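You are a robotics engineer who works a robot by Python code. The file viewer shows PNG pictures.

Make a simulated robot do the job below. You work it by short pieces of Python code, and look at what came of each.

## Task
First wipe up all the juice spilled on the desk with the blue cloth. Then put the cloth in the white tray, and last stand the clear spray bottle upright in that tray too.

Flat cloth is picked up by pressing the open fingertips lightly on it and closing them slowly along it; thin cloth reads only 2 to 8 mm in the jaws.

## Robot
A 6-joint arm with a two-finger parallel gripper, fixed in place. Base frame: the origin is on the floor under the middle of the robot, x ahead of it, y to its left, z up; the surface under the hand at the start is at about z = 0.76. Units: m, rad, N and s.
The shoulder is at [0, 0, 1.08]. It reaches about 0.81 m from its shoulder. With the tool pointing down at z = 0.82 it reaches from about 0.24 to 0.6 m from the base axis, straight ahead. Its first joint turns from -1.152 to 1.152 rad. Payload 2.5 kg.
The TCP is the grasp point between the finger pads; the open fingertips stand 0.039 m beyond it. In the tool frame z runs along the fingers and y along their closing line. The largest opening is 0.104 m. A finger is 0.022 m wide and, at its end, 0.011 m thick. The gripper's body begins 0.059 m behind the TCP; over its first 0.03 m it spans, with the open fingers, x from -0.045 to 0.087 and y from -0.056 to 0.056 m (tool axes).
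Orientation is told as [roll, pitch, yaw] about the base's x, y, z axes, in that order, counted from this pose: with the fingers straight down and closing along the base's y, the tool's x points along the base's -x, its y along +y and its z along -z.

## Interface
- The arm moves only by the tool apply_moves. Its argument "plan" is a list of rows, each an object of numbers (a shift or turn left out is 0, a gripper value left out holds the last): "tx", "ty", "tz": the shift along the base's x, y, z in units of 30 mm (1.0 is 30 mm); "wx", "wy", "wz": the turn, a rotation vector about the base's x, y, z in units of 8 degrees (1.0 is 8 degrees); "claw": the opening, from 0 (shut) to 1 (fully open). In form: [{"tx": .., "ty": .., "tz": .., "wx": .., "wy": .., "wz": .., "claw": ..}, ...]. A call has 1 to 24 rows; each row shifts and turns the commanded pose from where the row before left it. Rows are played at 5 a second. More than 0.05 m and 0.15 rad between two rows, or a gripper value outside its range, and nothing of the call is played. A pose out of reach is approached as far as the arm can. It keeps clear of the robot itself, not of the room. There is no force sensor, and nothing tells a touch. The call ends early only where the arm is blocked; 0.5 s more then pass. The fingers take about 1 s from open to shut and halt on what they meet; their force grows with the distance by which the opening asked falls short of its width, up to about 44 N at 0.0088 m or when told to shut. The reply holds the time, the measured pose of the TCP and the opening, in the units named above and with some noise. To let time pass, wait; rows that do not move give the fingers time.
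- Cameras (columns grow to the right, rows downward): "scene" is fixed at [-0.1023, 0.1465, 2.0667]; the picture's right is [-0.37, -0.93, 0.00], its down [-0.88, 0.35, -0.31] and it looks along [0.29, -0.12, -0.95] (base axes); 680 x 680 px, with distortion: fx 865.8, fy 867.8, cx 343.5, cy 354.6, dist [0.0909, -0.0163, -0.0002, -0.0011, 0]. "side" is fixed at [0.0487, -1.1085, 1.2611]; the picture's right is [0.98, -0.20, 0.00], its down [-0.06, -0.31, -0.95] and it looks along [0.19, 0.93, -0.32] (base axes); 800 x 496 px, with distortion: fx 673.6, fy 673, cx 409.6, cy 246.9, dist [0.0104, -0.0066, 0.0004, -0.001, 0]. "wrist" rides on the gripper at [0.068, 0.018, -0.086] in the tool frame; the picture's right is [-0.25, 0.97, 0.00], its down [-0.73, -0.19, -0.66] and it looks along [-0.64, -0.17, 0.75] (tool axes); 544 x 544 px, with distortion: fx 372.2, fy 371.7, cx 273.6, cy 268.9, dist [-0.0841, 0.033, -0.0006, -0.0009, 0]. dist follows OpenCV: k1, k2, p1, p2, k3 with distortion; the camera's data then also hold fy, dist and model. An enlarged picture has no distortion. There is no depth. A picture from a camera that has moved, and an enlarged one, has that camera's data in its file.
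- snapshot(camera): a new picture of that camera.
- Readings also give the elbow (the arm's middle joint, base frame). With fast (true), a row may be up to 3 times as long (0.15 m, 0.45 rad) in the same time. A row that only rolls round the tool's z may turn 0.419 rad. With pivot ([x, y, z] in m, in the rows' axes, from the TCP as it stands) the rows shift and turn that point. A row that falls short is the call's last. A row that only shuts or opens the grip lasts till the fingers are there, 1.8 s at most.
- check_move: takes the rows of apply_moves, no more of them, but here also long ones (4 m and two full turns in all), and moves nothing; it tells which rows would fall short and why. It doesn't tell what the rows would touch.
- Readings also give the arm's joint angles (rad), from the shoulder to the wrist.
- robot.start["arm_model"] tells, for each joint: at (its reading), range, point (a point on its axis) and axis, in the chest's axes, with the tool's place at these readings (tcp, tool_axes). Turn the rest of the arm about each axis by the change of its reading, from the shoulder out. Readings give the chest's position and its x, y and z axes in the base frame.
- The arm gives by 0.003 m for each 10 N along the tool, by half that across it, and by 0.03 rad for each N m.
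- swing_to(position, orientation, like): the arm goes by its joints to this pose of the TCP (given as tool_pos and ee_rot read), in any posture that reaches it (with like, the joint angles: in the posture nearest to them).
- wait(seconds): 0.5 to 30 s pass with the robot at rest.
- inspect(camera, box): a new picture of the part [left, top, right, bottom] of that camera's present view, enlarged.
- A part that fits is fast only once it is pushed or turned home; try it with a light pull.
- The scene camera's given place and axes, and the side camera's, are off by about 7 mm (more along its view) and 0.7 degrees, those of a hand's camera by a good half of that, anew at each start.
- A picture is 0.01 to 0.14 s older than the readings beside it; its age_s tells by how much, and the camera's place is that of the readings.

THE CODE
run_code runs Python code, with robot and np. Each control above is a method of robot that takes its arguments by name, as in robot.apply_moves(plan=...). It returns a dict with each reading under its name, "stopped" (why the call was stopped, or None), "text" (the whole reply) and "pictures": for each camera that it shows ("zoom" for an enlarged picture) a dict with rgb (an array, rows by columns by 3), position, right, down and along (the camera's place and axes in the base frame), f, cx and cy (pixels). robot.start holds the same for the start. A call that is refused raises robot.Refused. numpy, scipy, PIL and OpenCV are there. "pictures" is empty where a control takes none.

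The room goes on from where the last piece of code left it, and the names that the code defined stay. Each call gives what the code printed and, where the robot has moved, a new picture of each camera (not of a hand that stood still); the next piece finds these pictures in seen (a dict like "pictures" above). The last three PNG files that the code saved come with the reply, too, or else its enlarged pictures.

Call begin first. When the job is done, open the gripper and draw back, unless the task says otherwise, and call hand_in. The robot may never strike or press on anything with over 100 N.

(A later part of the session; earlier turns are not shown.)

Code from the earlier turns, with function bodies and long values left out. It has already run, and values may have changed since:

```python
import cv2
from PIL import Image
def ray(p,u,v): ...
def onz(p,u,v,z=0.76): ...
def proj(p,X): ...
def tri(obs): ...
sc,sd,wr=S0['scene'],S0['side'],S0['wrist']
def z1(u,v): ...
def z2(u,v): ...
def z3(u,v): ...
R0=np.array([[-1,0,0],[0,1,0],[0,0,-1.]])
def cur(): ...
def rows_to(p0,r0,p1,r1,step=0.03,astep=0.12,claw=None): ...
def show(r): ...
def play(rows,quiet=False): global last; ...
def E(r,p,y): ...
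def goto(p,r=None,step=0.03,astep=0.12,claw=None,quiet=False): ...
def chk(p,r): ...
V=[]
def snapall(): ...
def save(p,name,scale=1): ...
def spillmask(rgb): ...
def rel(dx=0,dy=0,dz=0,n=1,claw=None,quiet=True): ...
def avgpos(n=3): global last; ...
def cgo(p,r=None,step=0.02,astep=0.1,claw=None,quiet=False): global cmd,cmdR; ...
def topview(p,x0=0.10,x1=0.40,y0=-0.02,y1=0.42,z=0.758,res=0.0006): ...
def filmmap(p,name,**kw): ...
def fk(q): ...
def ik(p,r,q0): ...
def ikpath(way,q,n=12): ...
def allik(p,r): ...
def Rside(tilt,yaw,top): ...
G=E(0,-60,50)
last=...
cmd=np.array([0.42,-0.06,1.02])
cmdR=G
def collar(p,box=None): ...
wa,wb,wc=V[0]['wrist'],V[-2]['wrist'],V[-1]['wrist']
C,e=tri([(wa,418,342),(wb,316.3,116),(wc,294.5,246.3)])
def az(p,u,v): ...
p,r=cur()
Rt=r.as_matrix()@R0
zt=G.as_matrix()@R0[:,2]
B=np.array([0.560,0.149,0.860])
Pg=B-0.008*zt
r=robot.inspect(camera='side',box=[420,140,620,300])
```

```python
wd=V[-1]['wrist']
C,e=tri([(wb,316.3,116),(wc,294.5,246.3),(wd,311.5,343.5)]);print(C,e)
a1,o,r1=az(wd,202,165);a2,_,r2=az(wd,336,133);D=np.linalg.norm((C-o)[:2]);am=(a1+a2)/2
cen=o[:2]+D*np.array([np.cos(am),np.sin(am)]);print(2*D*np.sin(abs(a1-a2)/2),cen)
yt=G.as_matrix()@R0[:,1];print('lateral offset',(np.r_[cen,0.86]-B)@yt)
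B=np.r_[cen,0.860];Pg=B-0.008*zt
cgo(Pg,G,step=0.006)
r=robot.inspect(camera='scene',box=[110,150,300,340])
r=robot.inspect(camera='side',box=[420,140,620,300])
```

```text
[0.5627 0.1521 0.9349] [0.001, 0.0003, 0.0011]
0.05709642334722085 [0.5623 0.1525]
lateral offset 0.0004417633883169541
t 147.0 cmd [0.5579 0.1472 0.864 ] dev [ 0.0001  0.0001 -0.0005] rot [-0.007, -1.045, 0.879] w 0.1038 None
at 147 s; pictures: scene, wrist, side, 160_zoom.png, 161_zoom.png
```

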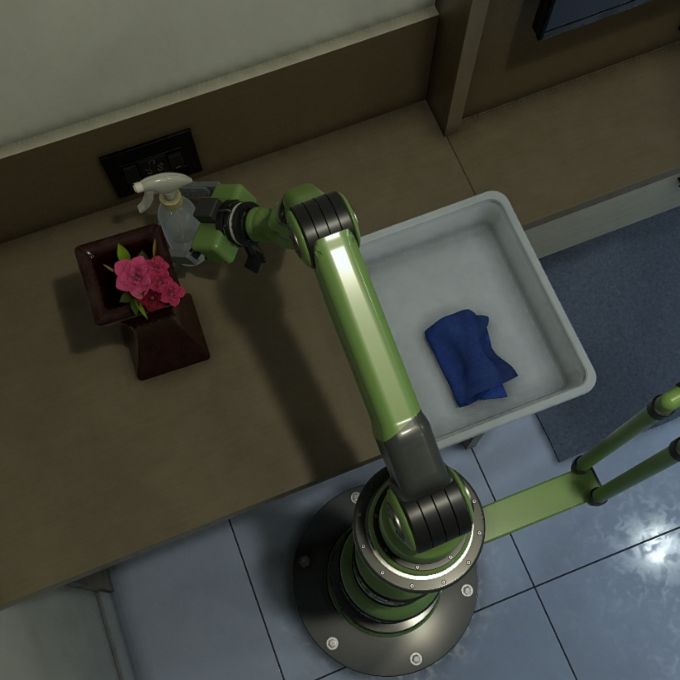

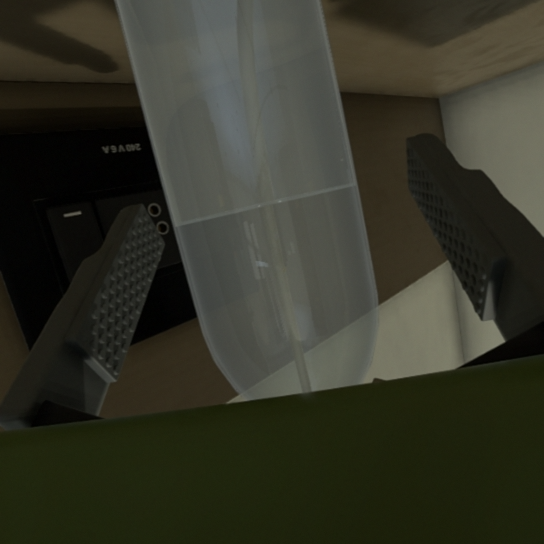

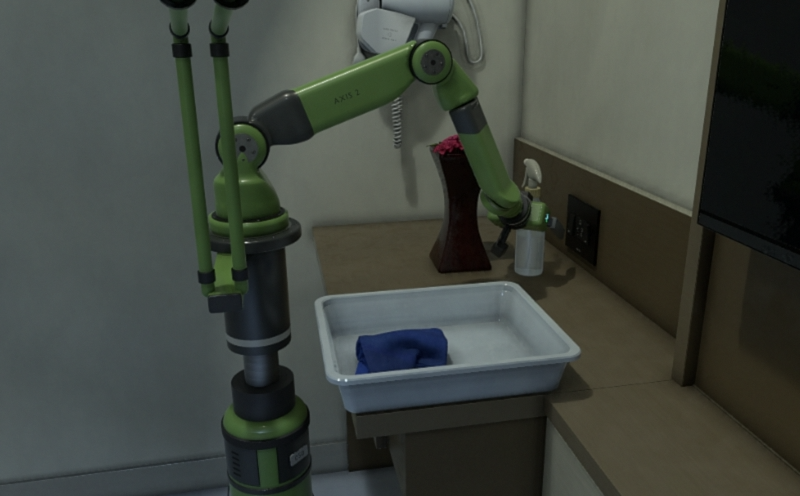

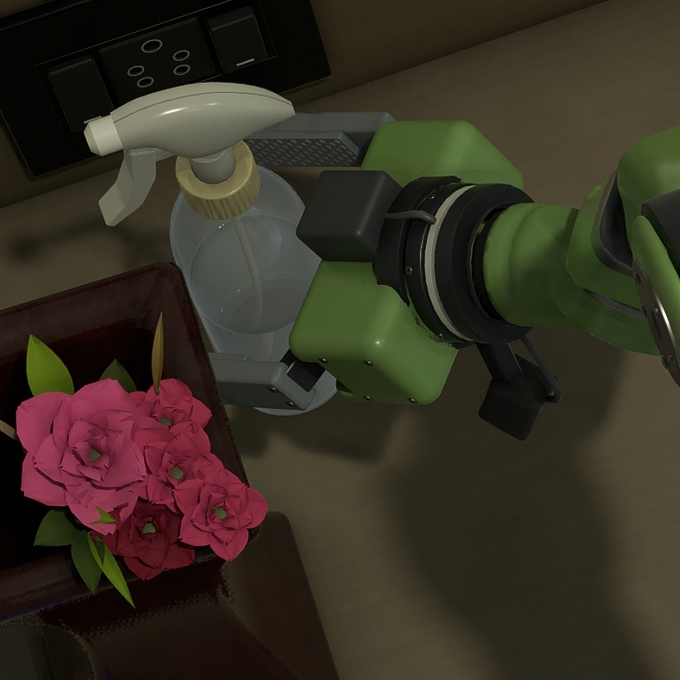

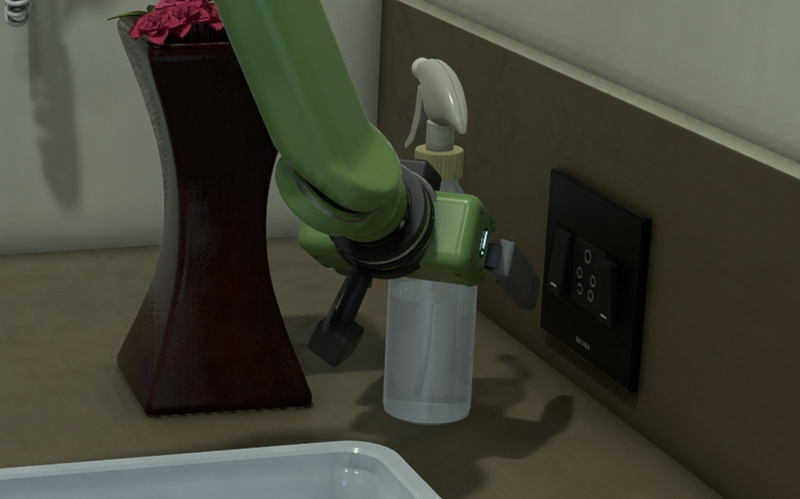

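```python
we=seen['wrist']
a1,o,r1=az(we,175,226);a2,_,r2=az(we,357,185);am=(a1+a2)/2;D=0.0571/2/np.sin(abs(a1-a2)/2)
cen2=o[:2]+D*np.array([np.cos(am),np.sin(am)]);print(cen2,(np.r_[cen2,0.86]-cmd)@yt)
play([dict(claw=0.66)]);play([dict(claw=0.58)]);play([dict(claw=0.48)])
r=robot.inspect(camera='scene',box=[110,150,300,340])
```

```text
[0.5638 0.1526] -0.001071138169831108
{'time_s': 147.7, 'tool_pos': [0.5581, 0.1474, 0.8635], 'ee_rot': [-0.007, -1.045, 0.879], 'width': 0.0684, 'joint angles': [-0.021, 1.105, 0.0, 1.618, -0.864, -0.944, 0.681], 'stopped': None}
{'time_s': 148.3, 'tool_pos': [0.558, 0.1474, 0.8635], 'ee_rot': [-0.007, -1.045, 0.879], 'width': 0.0604, 'joint angles': [-0.021, 1.105, 0.0, 1.618, -0.864, -0.944, 0.681], 'stopped': None}
{'time_s': 149.2, 'tool_pos': [0.5585, 0.1473, 0.8636], 'ee_rot': [0.0, -1.045, 0.873], 'width': 0.0579, 'joint angles': [-0.021, 1.107, 0.0, 1.613, -0.874, -0.941, 0.691], 'stopped': None}
at 149 s; pictures: scene, wrist, side, 166_zoom.png
```

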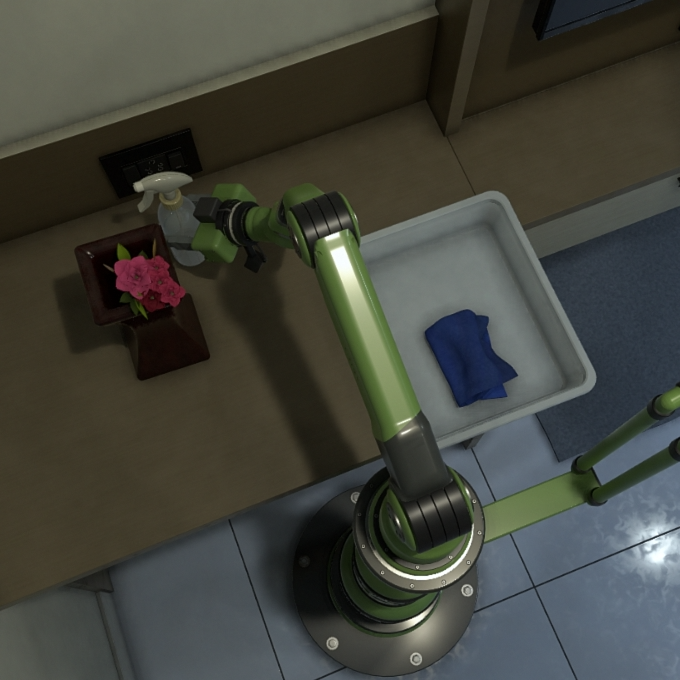

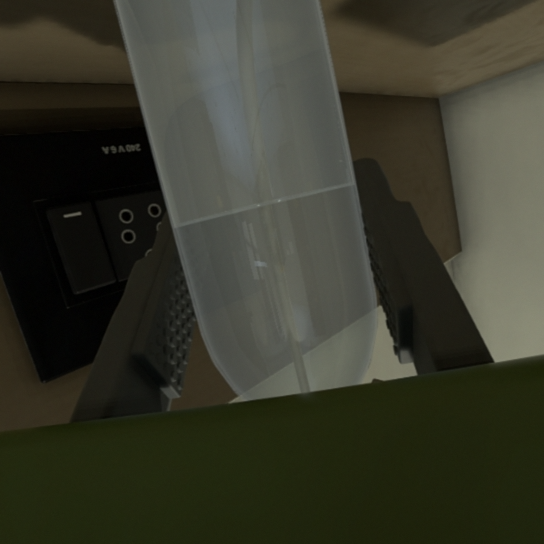

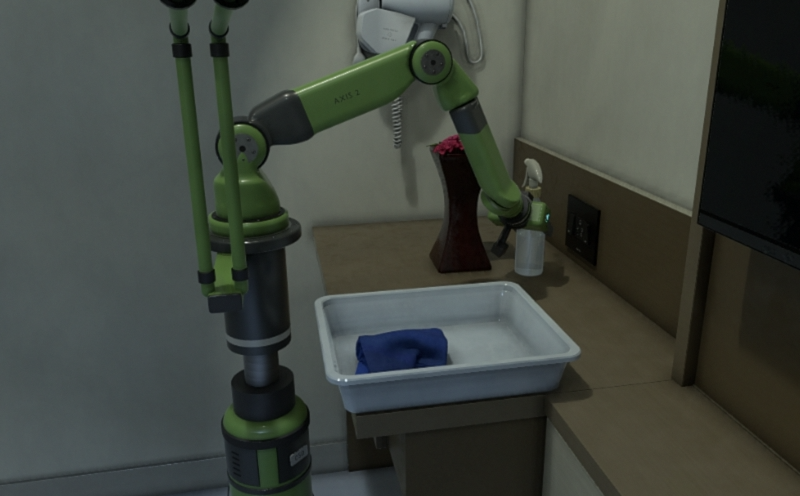

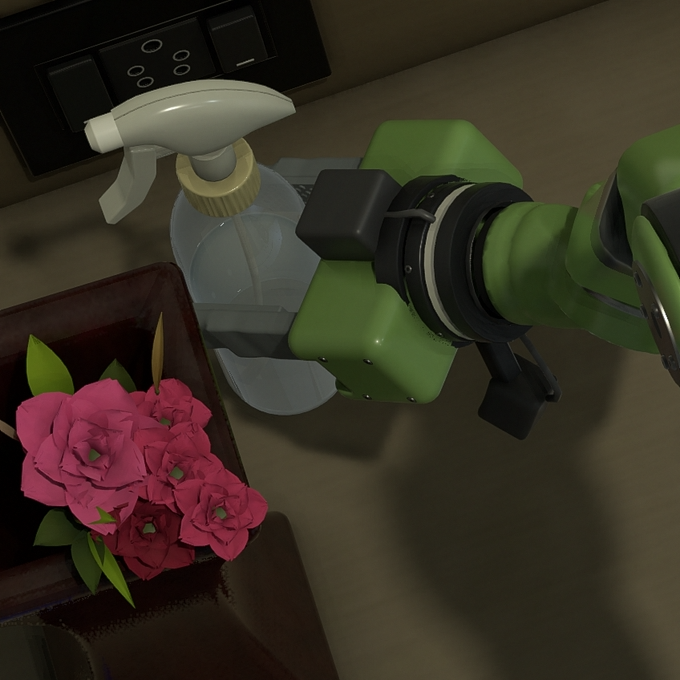

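```python
cgo(cmd+[0,0,0.02],step=0.005)
cgo([0.545,0.07,0.90],step=0.012)
cgo([0.51,0.03,0.97],step=0.015)
G2=E(0,-60,38)
print(robot.check_move(plan=rows_to(cmd,cmdR,[0.35,-0.16,0.97],G2,0.05,0.2)+rows_to(np.array([0.35,-0.16,0.97]),G2,[0.35,-0.16,0.865],G2,0.05,0.2))['text'])
ikpath([([0.35,-0.16,0.97],G2),([0.35,-0.16,0.865],G2),([0.29,-0.207,0.91],G2)],np.array(last['joint angles']))
print('pole',tri([(sc,668,405),(sd,222,0)]),tri([(sc,583,465),(sd,240,272)]))
r=robot.inspect(camera='side',box=[430,110,650,300])
```

```text
t 150.6 cmd [0.5579 0.1472 0.884 ] dev [ 0.0005 -0.0013 -0.0005] rot [0.0, -1.045, 0.873] w 0.0579 None
t 152.3 cmd [0.545 0.07  0.9  ] dev [0.0001 0.0003 0.    ] rot [0.002, -1.042, 0.871] w 0.0579 None
t 153.9 cmd [0.51 0.03 0.97] dev [ 0.0004 -0.0007 -0.0003] rot [0.001, -1.044, 0.871] w 0.0579 None
every row is in reach
[ 0.35 -0.16  0.97] q [ 0.92  0.68  0.    2.13 -1.41 -1.27  0.73] e 0.0 maxstep 0.06 pts [[0.139, -0.181, 1.321], [0.172, -0.224, 1.248], [0.208, -0.271, 1.074], [0.251, -0.237, 1.042]]
[ 0.35  -0.16   0.865] q [ 0.92  1.    0.    2.06 -1.29 -1.23  0.44] e 0.0 maxstep 0.03 pts [[0.178, -0.232, 1.236], [0.199, -0.259, 1.152], [0.208, -0.271, 0.969], [0.251, -0.237, 0.937]]
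[ 0.29  -0.207  0.91 ] q [ 1.14  0.87  0.    2.07 -1.54 -1.3   0.59] e 0.0 maxstep 0.02 pts [[0.113, -0.244, 1.273], [0.132, -0.285, 1.194], [0.148, -0.318, 1.014], [0.191, -0.284, 0.982]]
pole (array([-0.0102, -0.2095,  1.2833]), [0.008, 0.008]) (array([-0.0103, -0.2261,  0.9375]), [0.0025, 0.0025])
at 154 s; pictures: scene, wrist, side, 172_zoom.png
```

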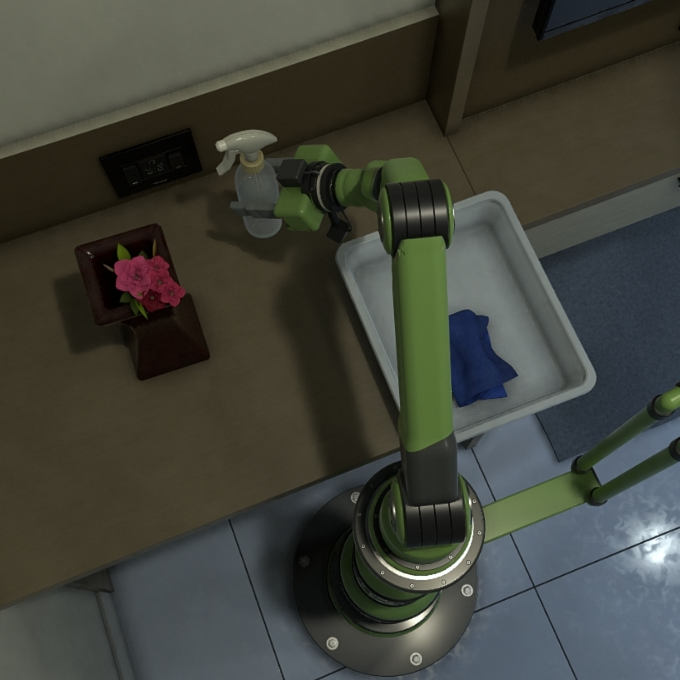

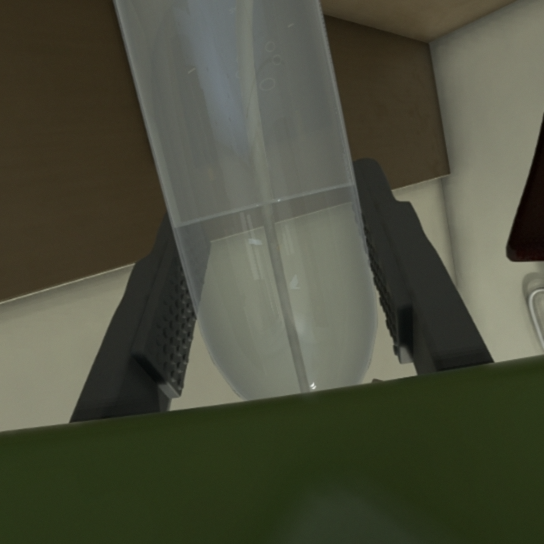

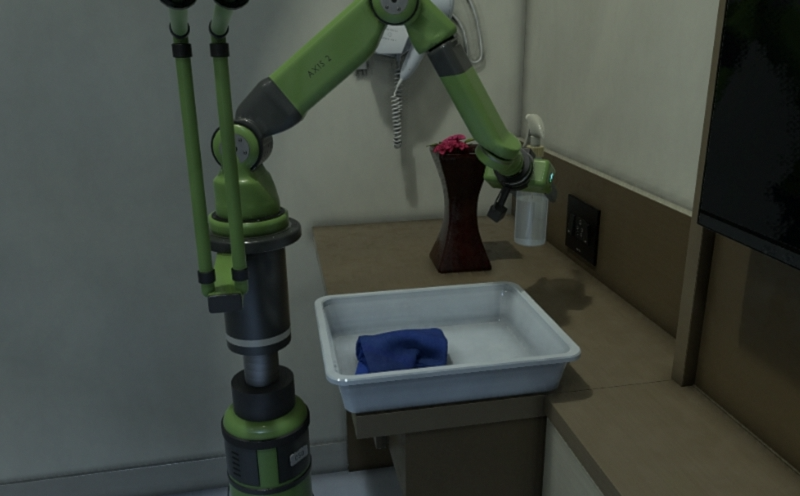

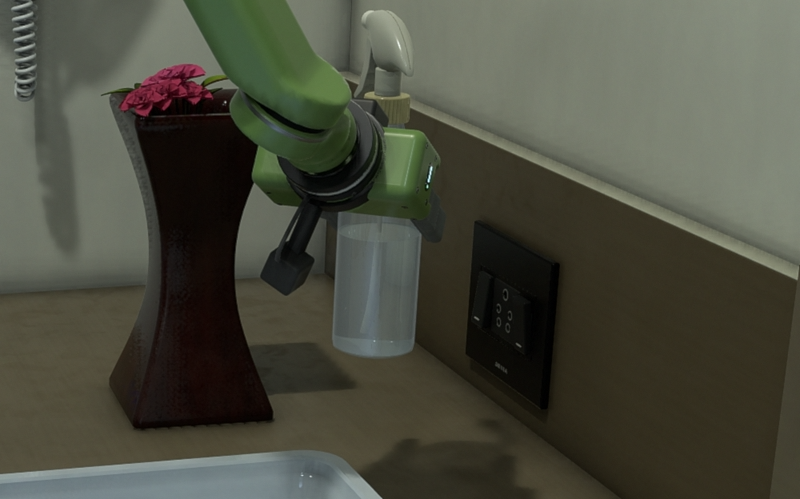

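```python
cgo([0.352,-0.155,0.97],G2,step=0.018)
cgo([0.352,-0.155,0.885],G2,step=0.01)
r=robot.inspect(camera='side',box=[360,180,620,400])
r=robot.inspect(camera='scene',box=[330,180,560,410])
```

```text
t 157.1 cmd [ 0.352 -0.155  0.97 ] dev [0.0004 0.0001 0.0004] rot [0.007, -1.043, 0.661] w 0.0579 None
t 159.4 cmd [ 0.352 -0.155  0.885] dev [ 0.     -0.0002 -0.0002] rot [0.008, -1.045, 0.661] w 0.0579 None
at 159 s; pictures: scene, wrist, side, 176_zoom.png, 177_zoom.png
```

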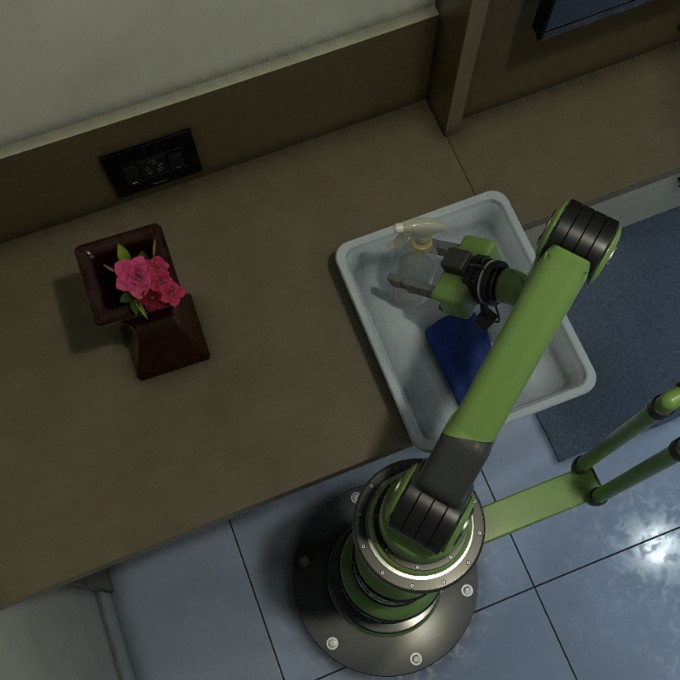

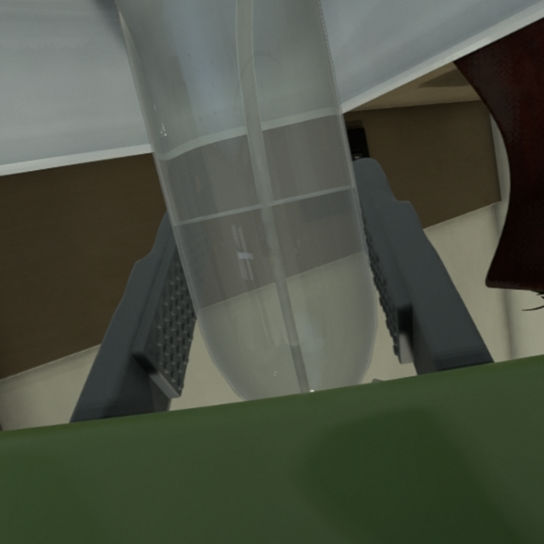

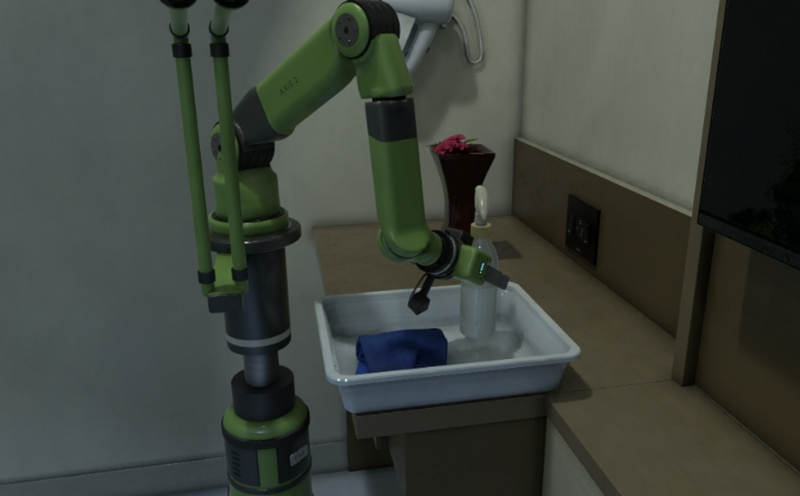

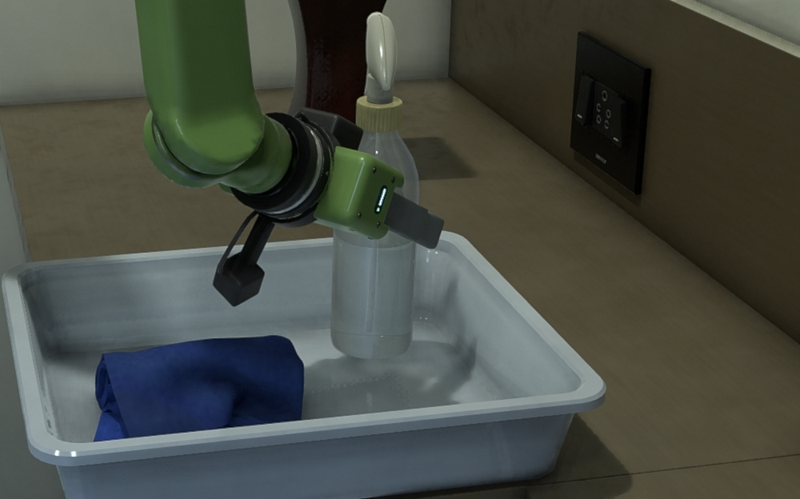

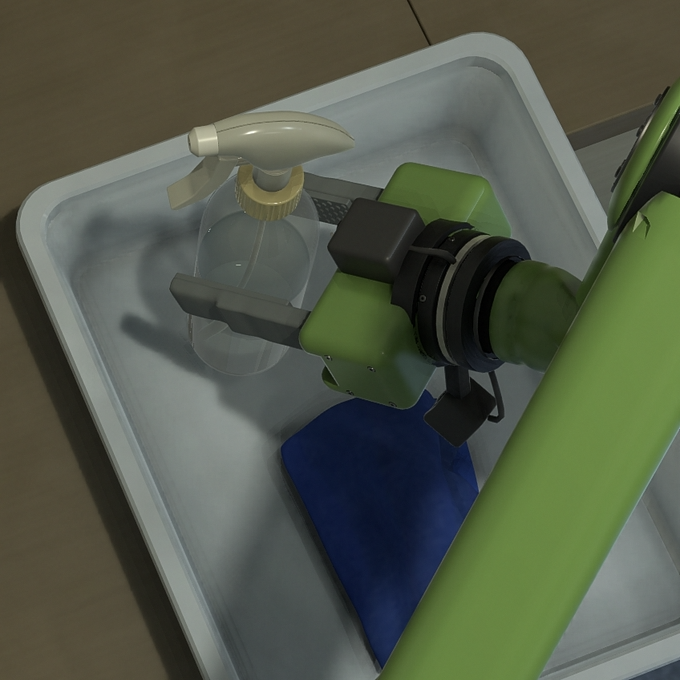

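```python
for zz in [0.876,0.872,0.870,0.8685,0.867,0.8655,0.864]:
    cgo([0.352,-0.155,zz],step=0.004)
    f_=fk(last['joint angles'])[0];print('   fk dz',round(f_[2]-zz,4),last['joint angles'])
    if last['tool_pos'][2]-zz>0.0013 and zz<0.871: break
r=robot.inspect(camera='side',box=[420,270,560,380])
```

```text
t 160.4 cmd [ 0.352 -0.155  0.876] dev [0.0003 0.0009 0.0009] rot [0.006, -1.043, 0.662] w 0.0579 None
   fk dz 0.0018 [0.902, 0.956, 0.0, 2.084, -1.288, -1.23, 0.457]
t 161.1 cmd [ 0.352 -0.155  0.872] dev [-0.0003  0.0002 -0.001 ] rot [0.007, -1.045, 0.66] w 0.0579 None
   fk dz 0.0007 [0.901, 0.972, 0.0, 2.079, -1.281, -1.23, 0.449]
t 161.6 cmd [ 0.352 -0.155  0.87 ] dev [ 0.0008 -0.0008  0.0003] rot [0.007, -1.045, 0.66] w 0.0579 None
   fk dz 0.0012 [0.902, 0.977, 0.0, 2.075, -1.283, -1.23, 0.447]
t 162.1 cmd [ 0.352  -0.155   0.8685] dev [ 0.0004 -0.0009  0.0003] rot [0.005, -1.043, 0.659] w 0.0579 None
   fk dz 0.0008 [0.902, 0.983, 0.0, 2.073, -1.281, -1.23, 0.443]
t 162.6 cmd [ 0.352 -0.155  0.867] dev [0.0021 0.0002 0.001 ] rot [0.006, -1.044, 0.662] w 0.0579 None
   fk dz 0.0013 [0.901, 0.986, 0.0, 2.07, -1.278, -1.229, 0.44]
t 163.3 cmd [ 0.352  -0.155   0.8655] dev [ 0.0004 -0.0002  0.0012] rot [-0.001, -1.048, 0.667] w 0.0579 None
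   fk dz 0.0015 [0.902, 0.991, 0.0, 2.072, -1.274, -1.232, 0.431]
t 163.6 cmd [ 0.352 -0.155  0.864] dev [ 0.0006 -0.0002  0.0028] rot [0.0, -1.045, 0.665] w 0.0579 None
   fk dz 0.003 [0.902, 0.99, 0.0, 2.072, -1.276, -1.23, 0.433]
at 164 s; pictures: scene, wrist, side, 186_zoom.png
```

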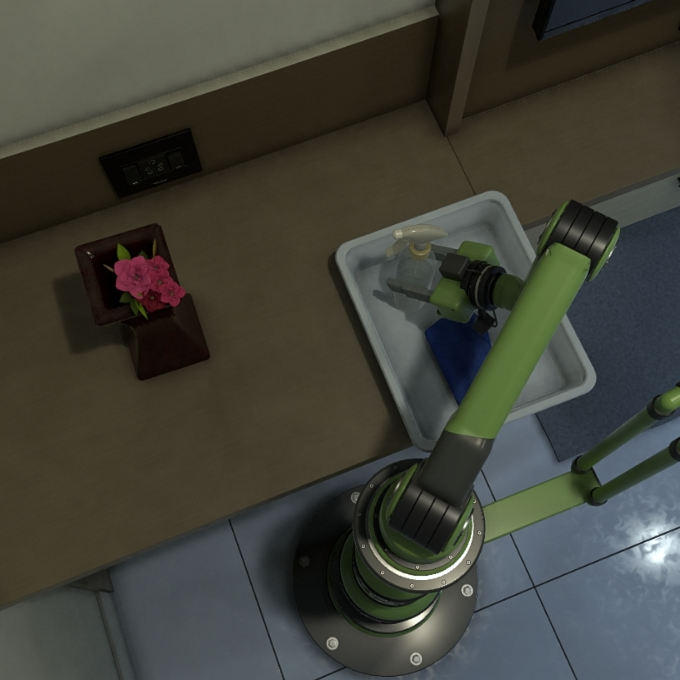

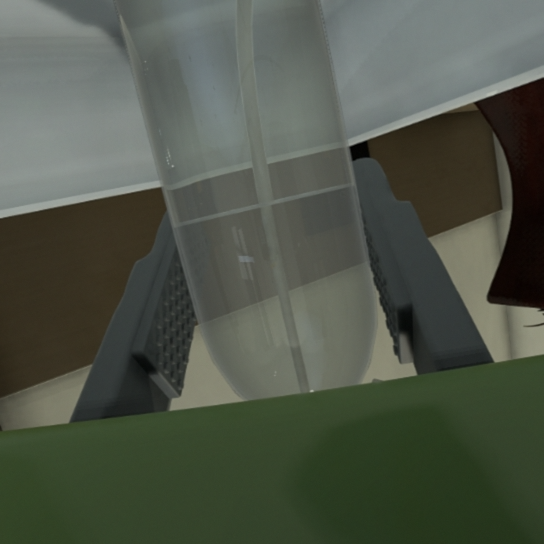

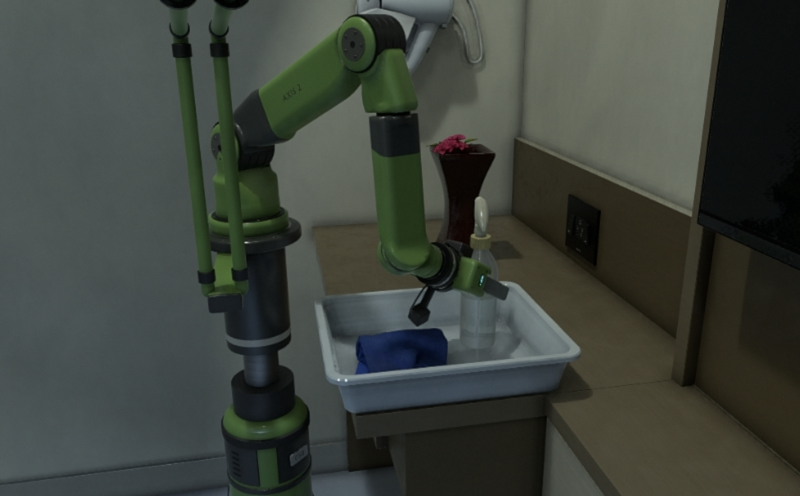

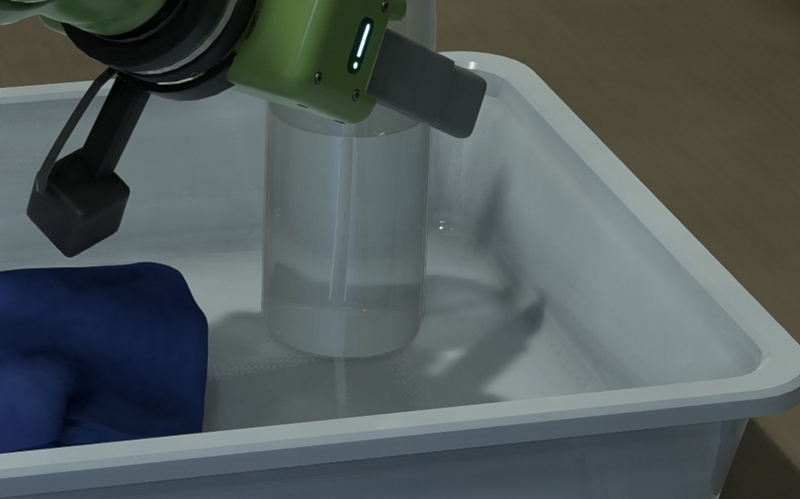

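```python
cgo([0.352,-0.155,0.8658])
play([dict(claw=0.60)]);play([dict(claw=0.75)]);play([dict(claw=1.0)])
z2t=G2.as_matrix()@R0[:,2]
print(robot.check_move(plan=rows_to(cmd,cmdR,cmd-0.075*z2t,G2,0.02))['text'])
cgo(cmd-0.07*z2t,step=0.008)
r=robot.inspect(camera='side',box=[360,170,620,400])
```

```text
t 164.0 cmd [ 0.352  -0.155   0.8658] dev [ 0.0006 -0.0002  0.001 ] rot [0.001, -1.048, 0.666] w 0.0579 None
{'time_s': 164.8, 'tool_pos': [0.3527, -0.1552, 0.8668], 'ee_rot': [0.003, -1.048, 0.666], 'width': 0.0625, 'joint angles': [0.902, 0.99, 0.0, 2.072, -1.276, -1.23, 0.435], 'stopped': None}
{'time_s': 165.6, 'tool_pos': [0.3527, -0.1552, 0.8668], 'ee_rot': [0.003, -1.048, 0.666], 'width': 0.0779, 'joint angles': [0.902, 0.99, 0.0, 2.072, -1.276, -1.23, 0.435], 'stopped': None}
{'time_s': 166.4, 'tool_pos': [0.3527, -0.1552, 0.8668], 'ee_rot': [0.003, -1.048, 0.666], 'width': 0.1038, 'joint angles': [0.902, 0.99, 0.0, 2.072, -1.276, -1.23, 0.435], 'stopped': None}
every row is in reach
t 168.6 cmd [ 0.3042 -0.1923  0.9008] dev [ 0.0001  0.0003 -0.0007] rot [0.003, -1.045, 0.663] w 0.1038 None
at 169 s; pictures: scene, wrist, side, 194_zoom.png
```

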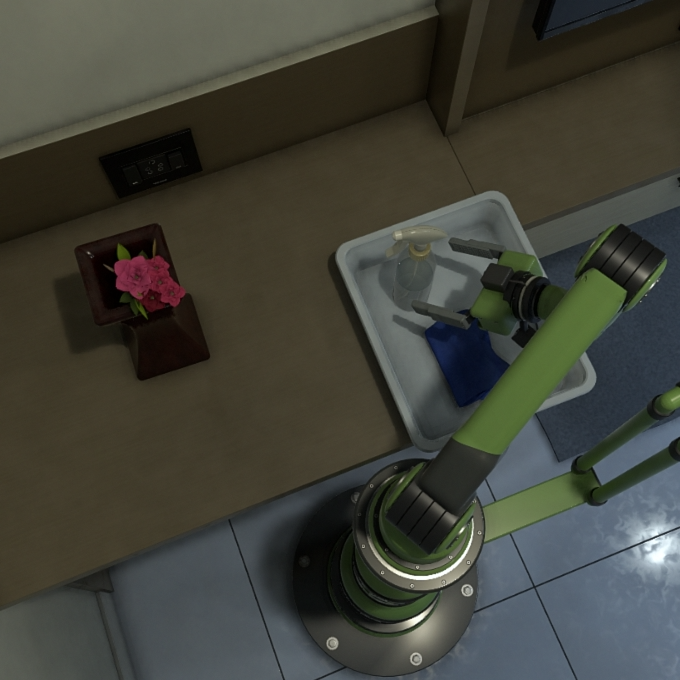

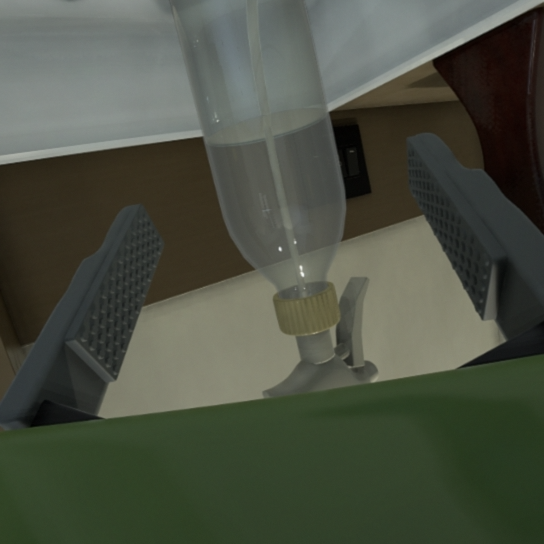

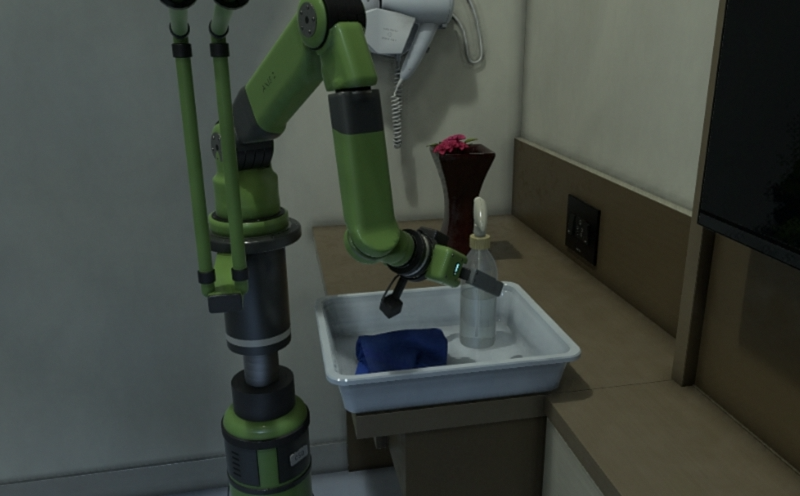

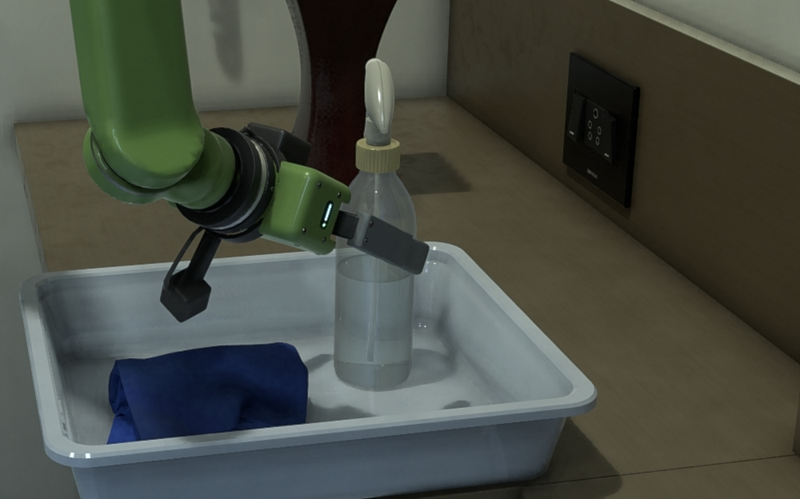

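```python
chk([0.304,-0.192,1.15],G2)
cgo([0.304,-0.192,1.15],step=0.018)
last=robot.wait(seconds=3)
r=robot.inspect(camera='side',box=[300,130,620,420]);save(r['pictures']['zoom'],'a.png')
r=robot.inspect(camera='scene',box=[60,290,420,650]);filmmap(r['pictures']['zoom'],'film.png')
now=robot.snapshot(camera='scene')['pictures']['scene']['rgb']
Image.fromarray(np.clip(np.abs(now.astype(int)-sc['rgb'])*3,0,255).astype(np.uint8)).save('diff.png')
```

```text
every row is in reach
t 171.8 cmd [ 0.304 -0.192  1.15 ] dev [-0.0002  0.0007 -0.0002] rot [0.003, -1.042, 0.662] w 0.1038 None
at 175 s; pictures: scene, wrist, side, a.png, film.png, diff.png
```

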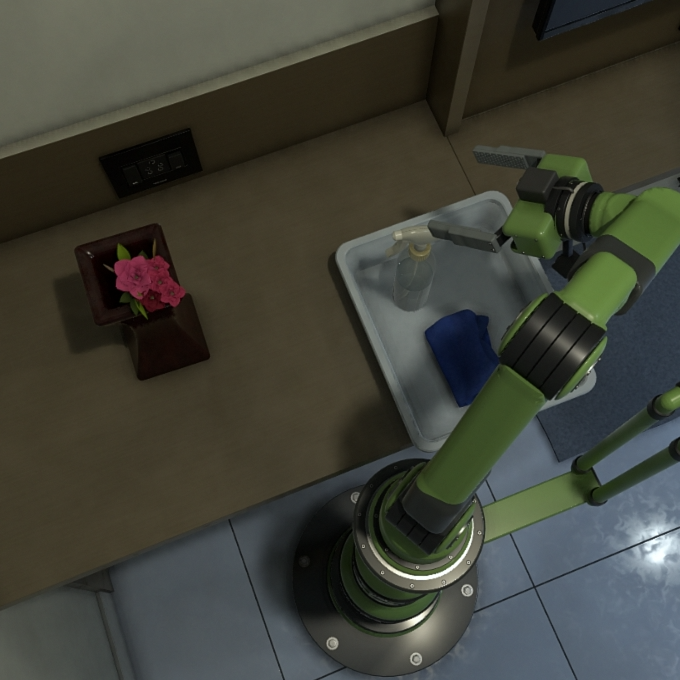

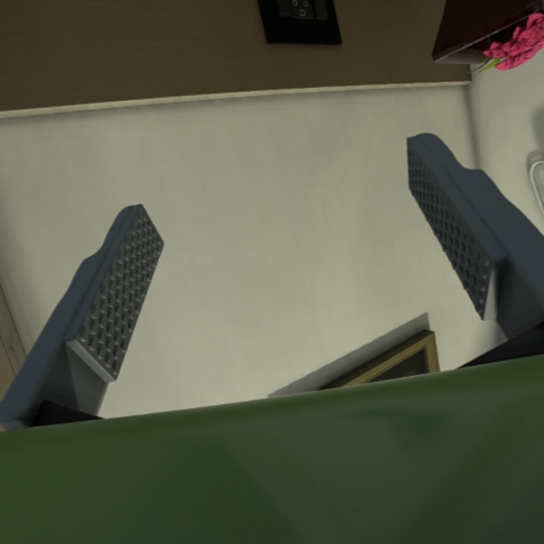

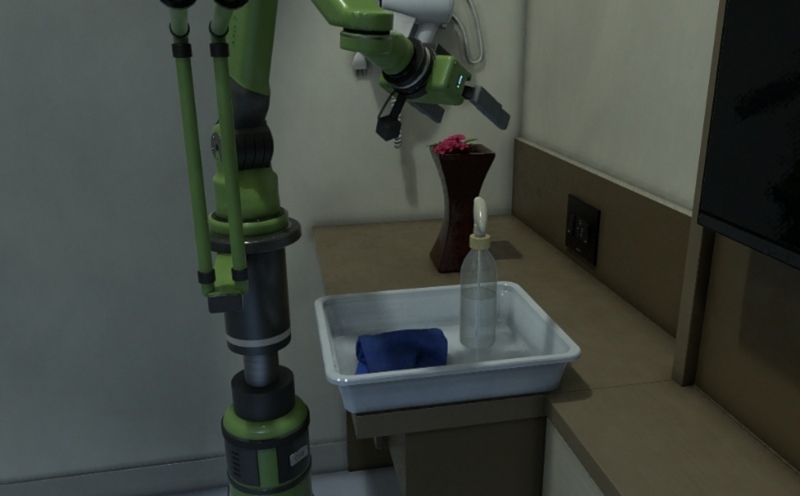

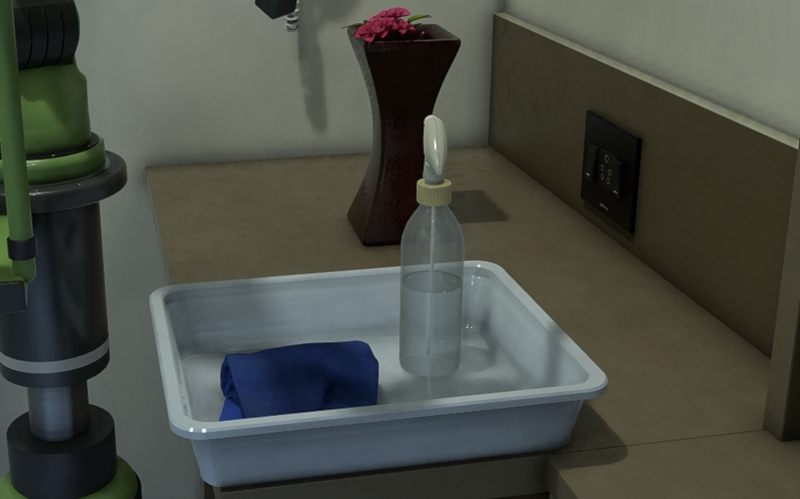

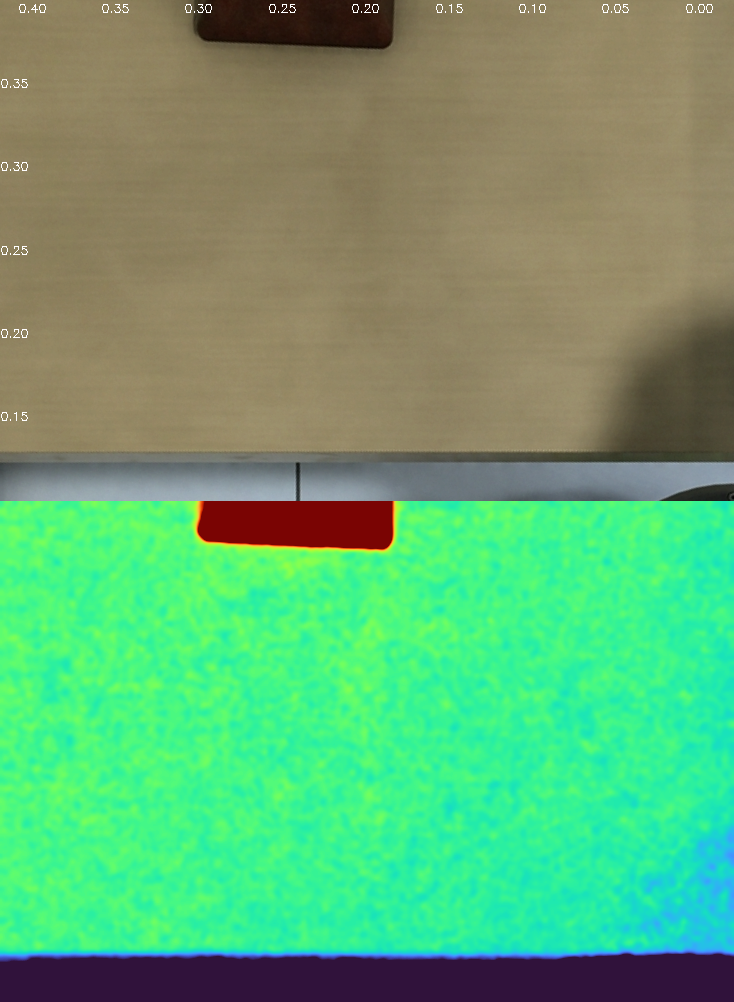

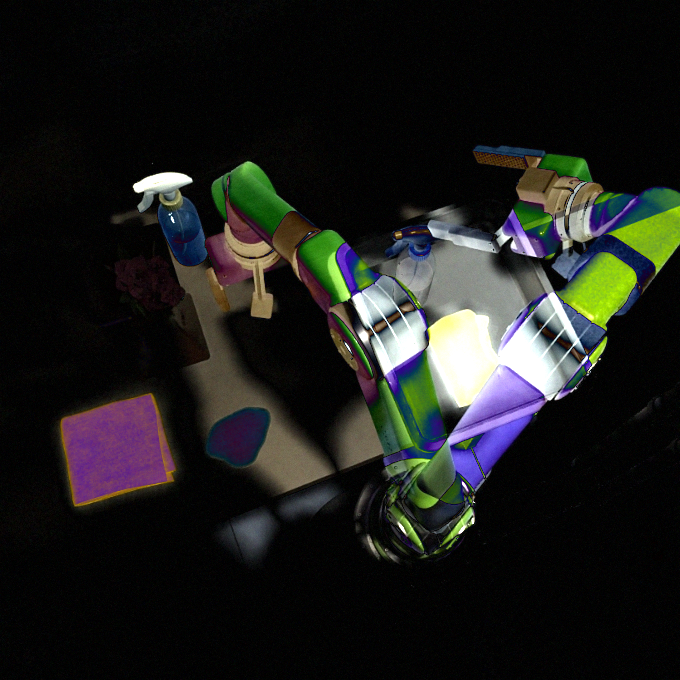

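Request:
hand_in()

```text
Handed in.
```

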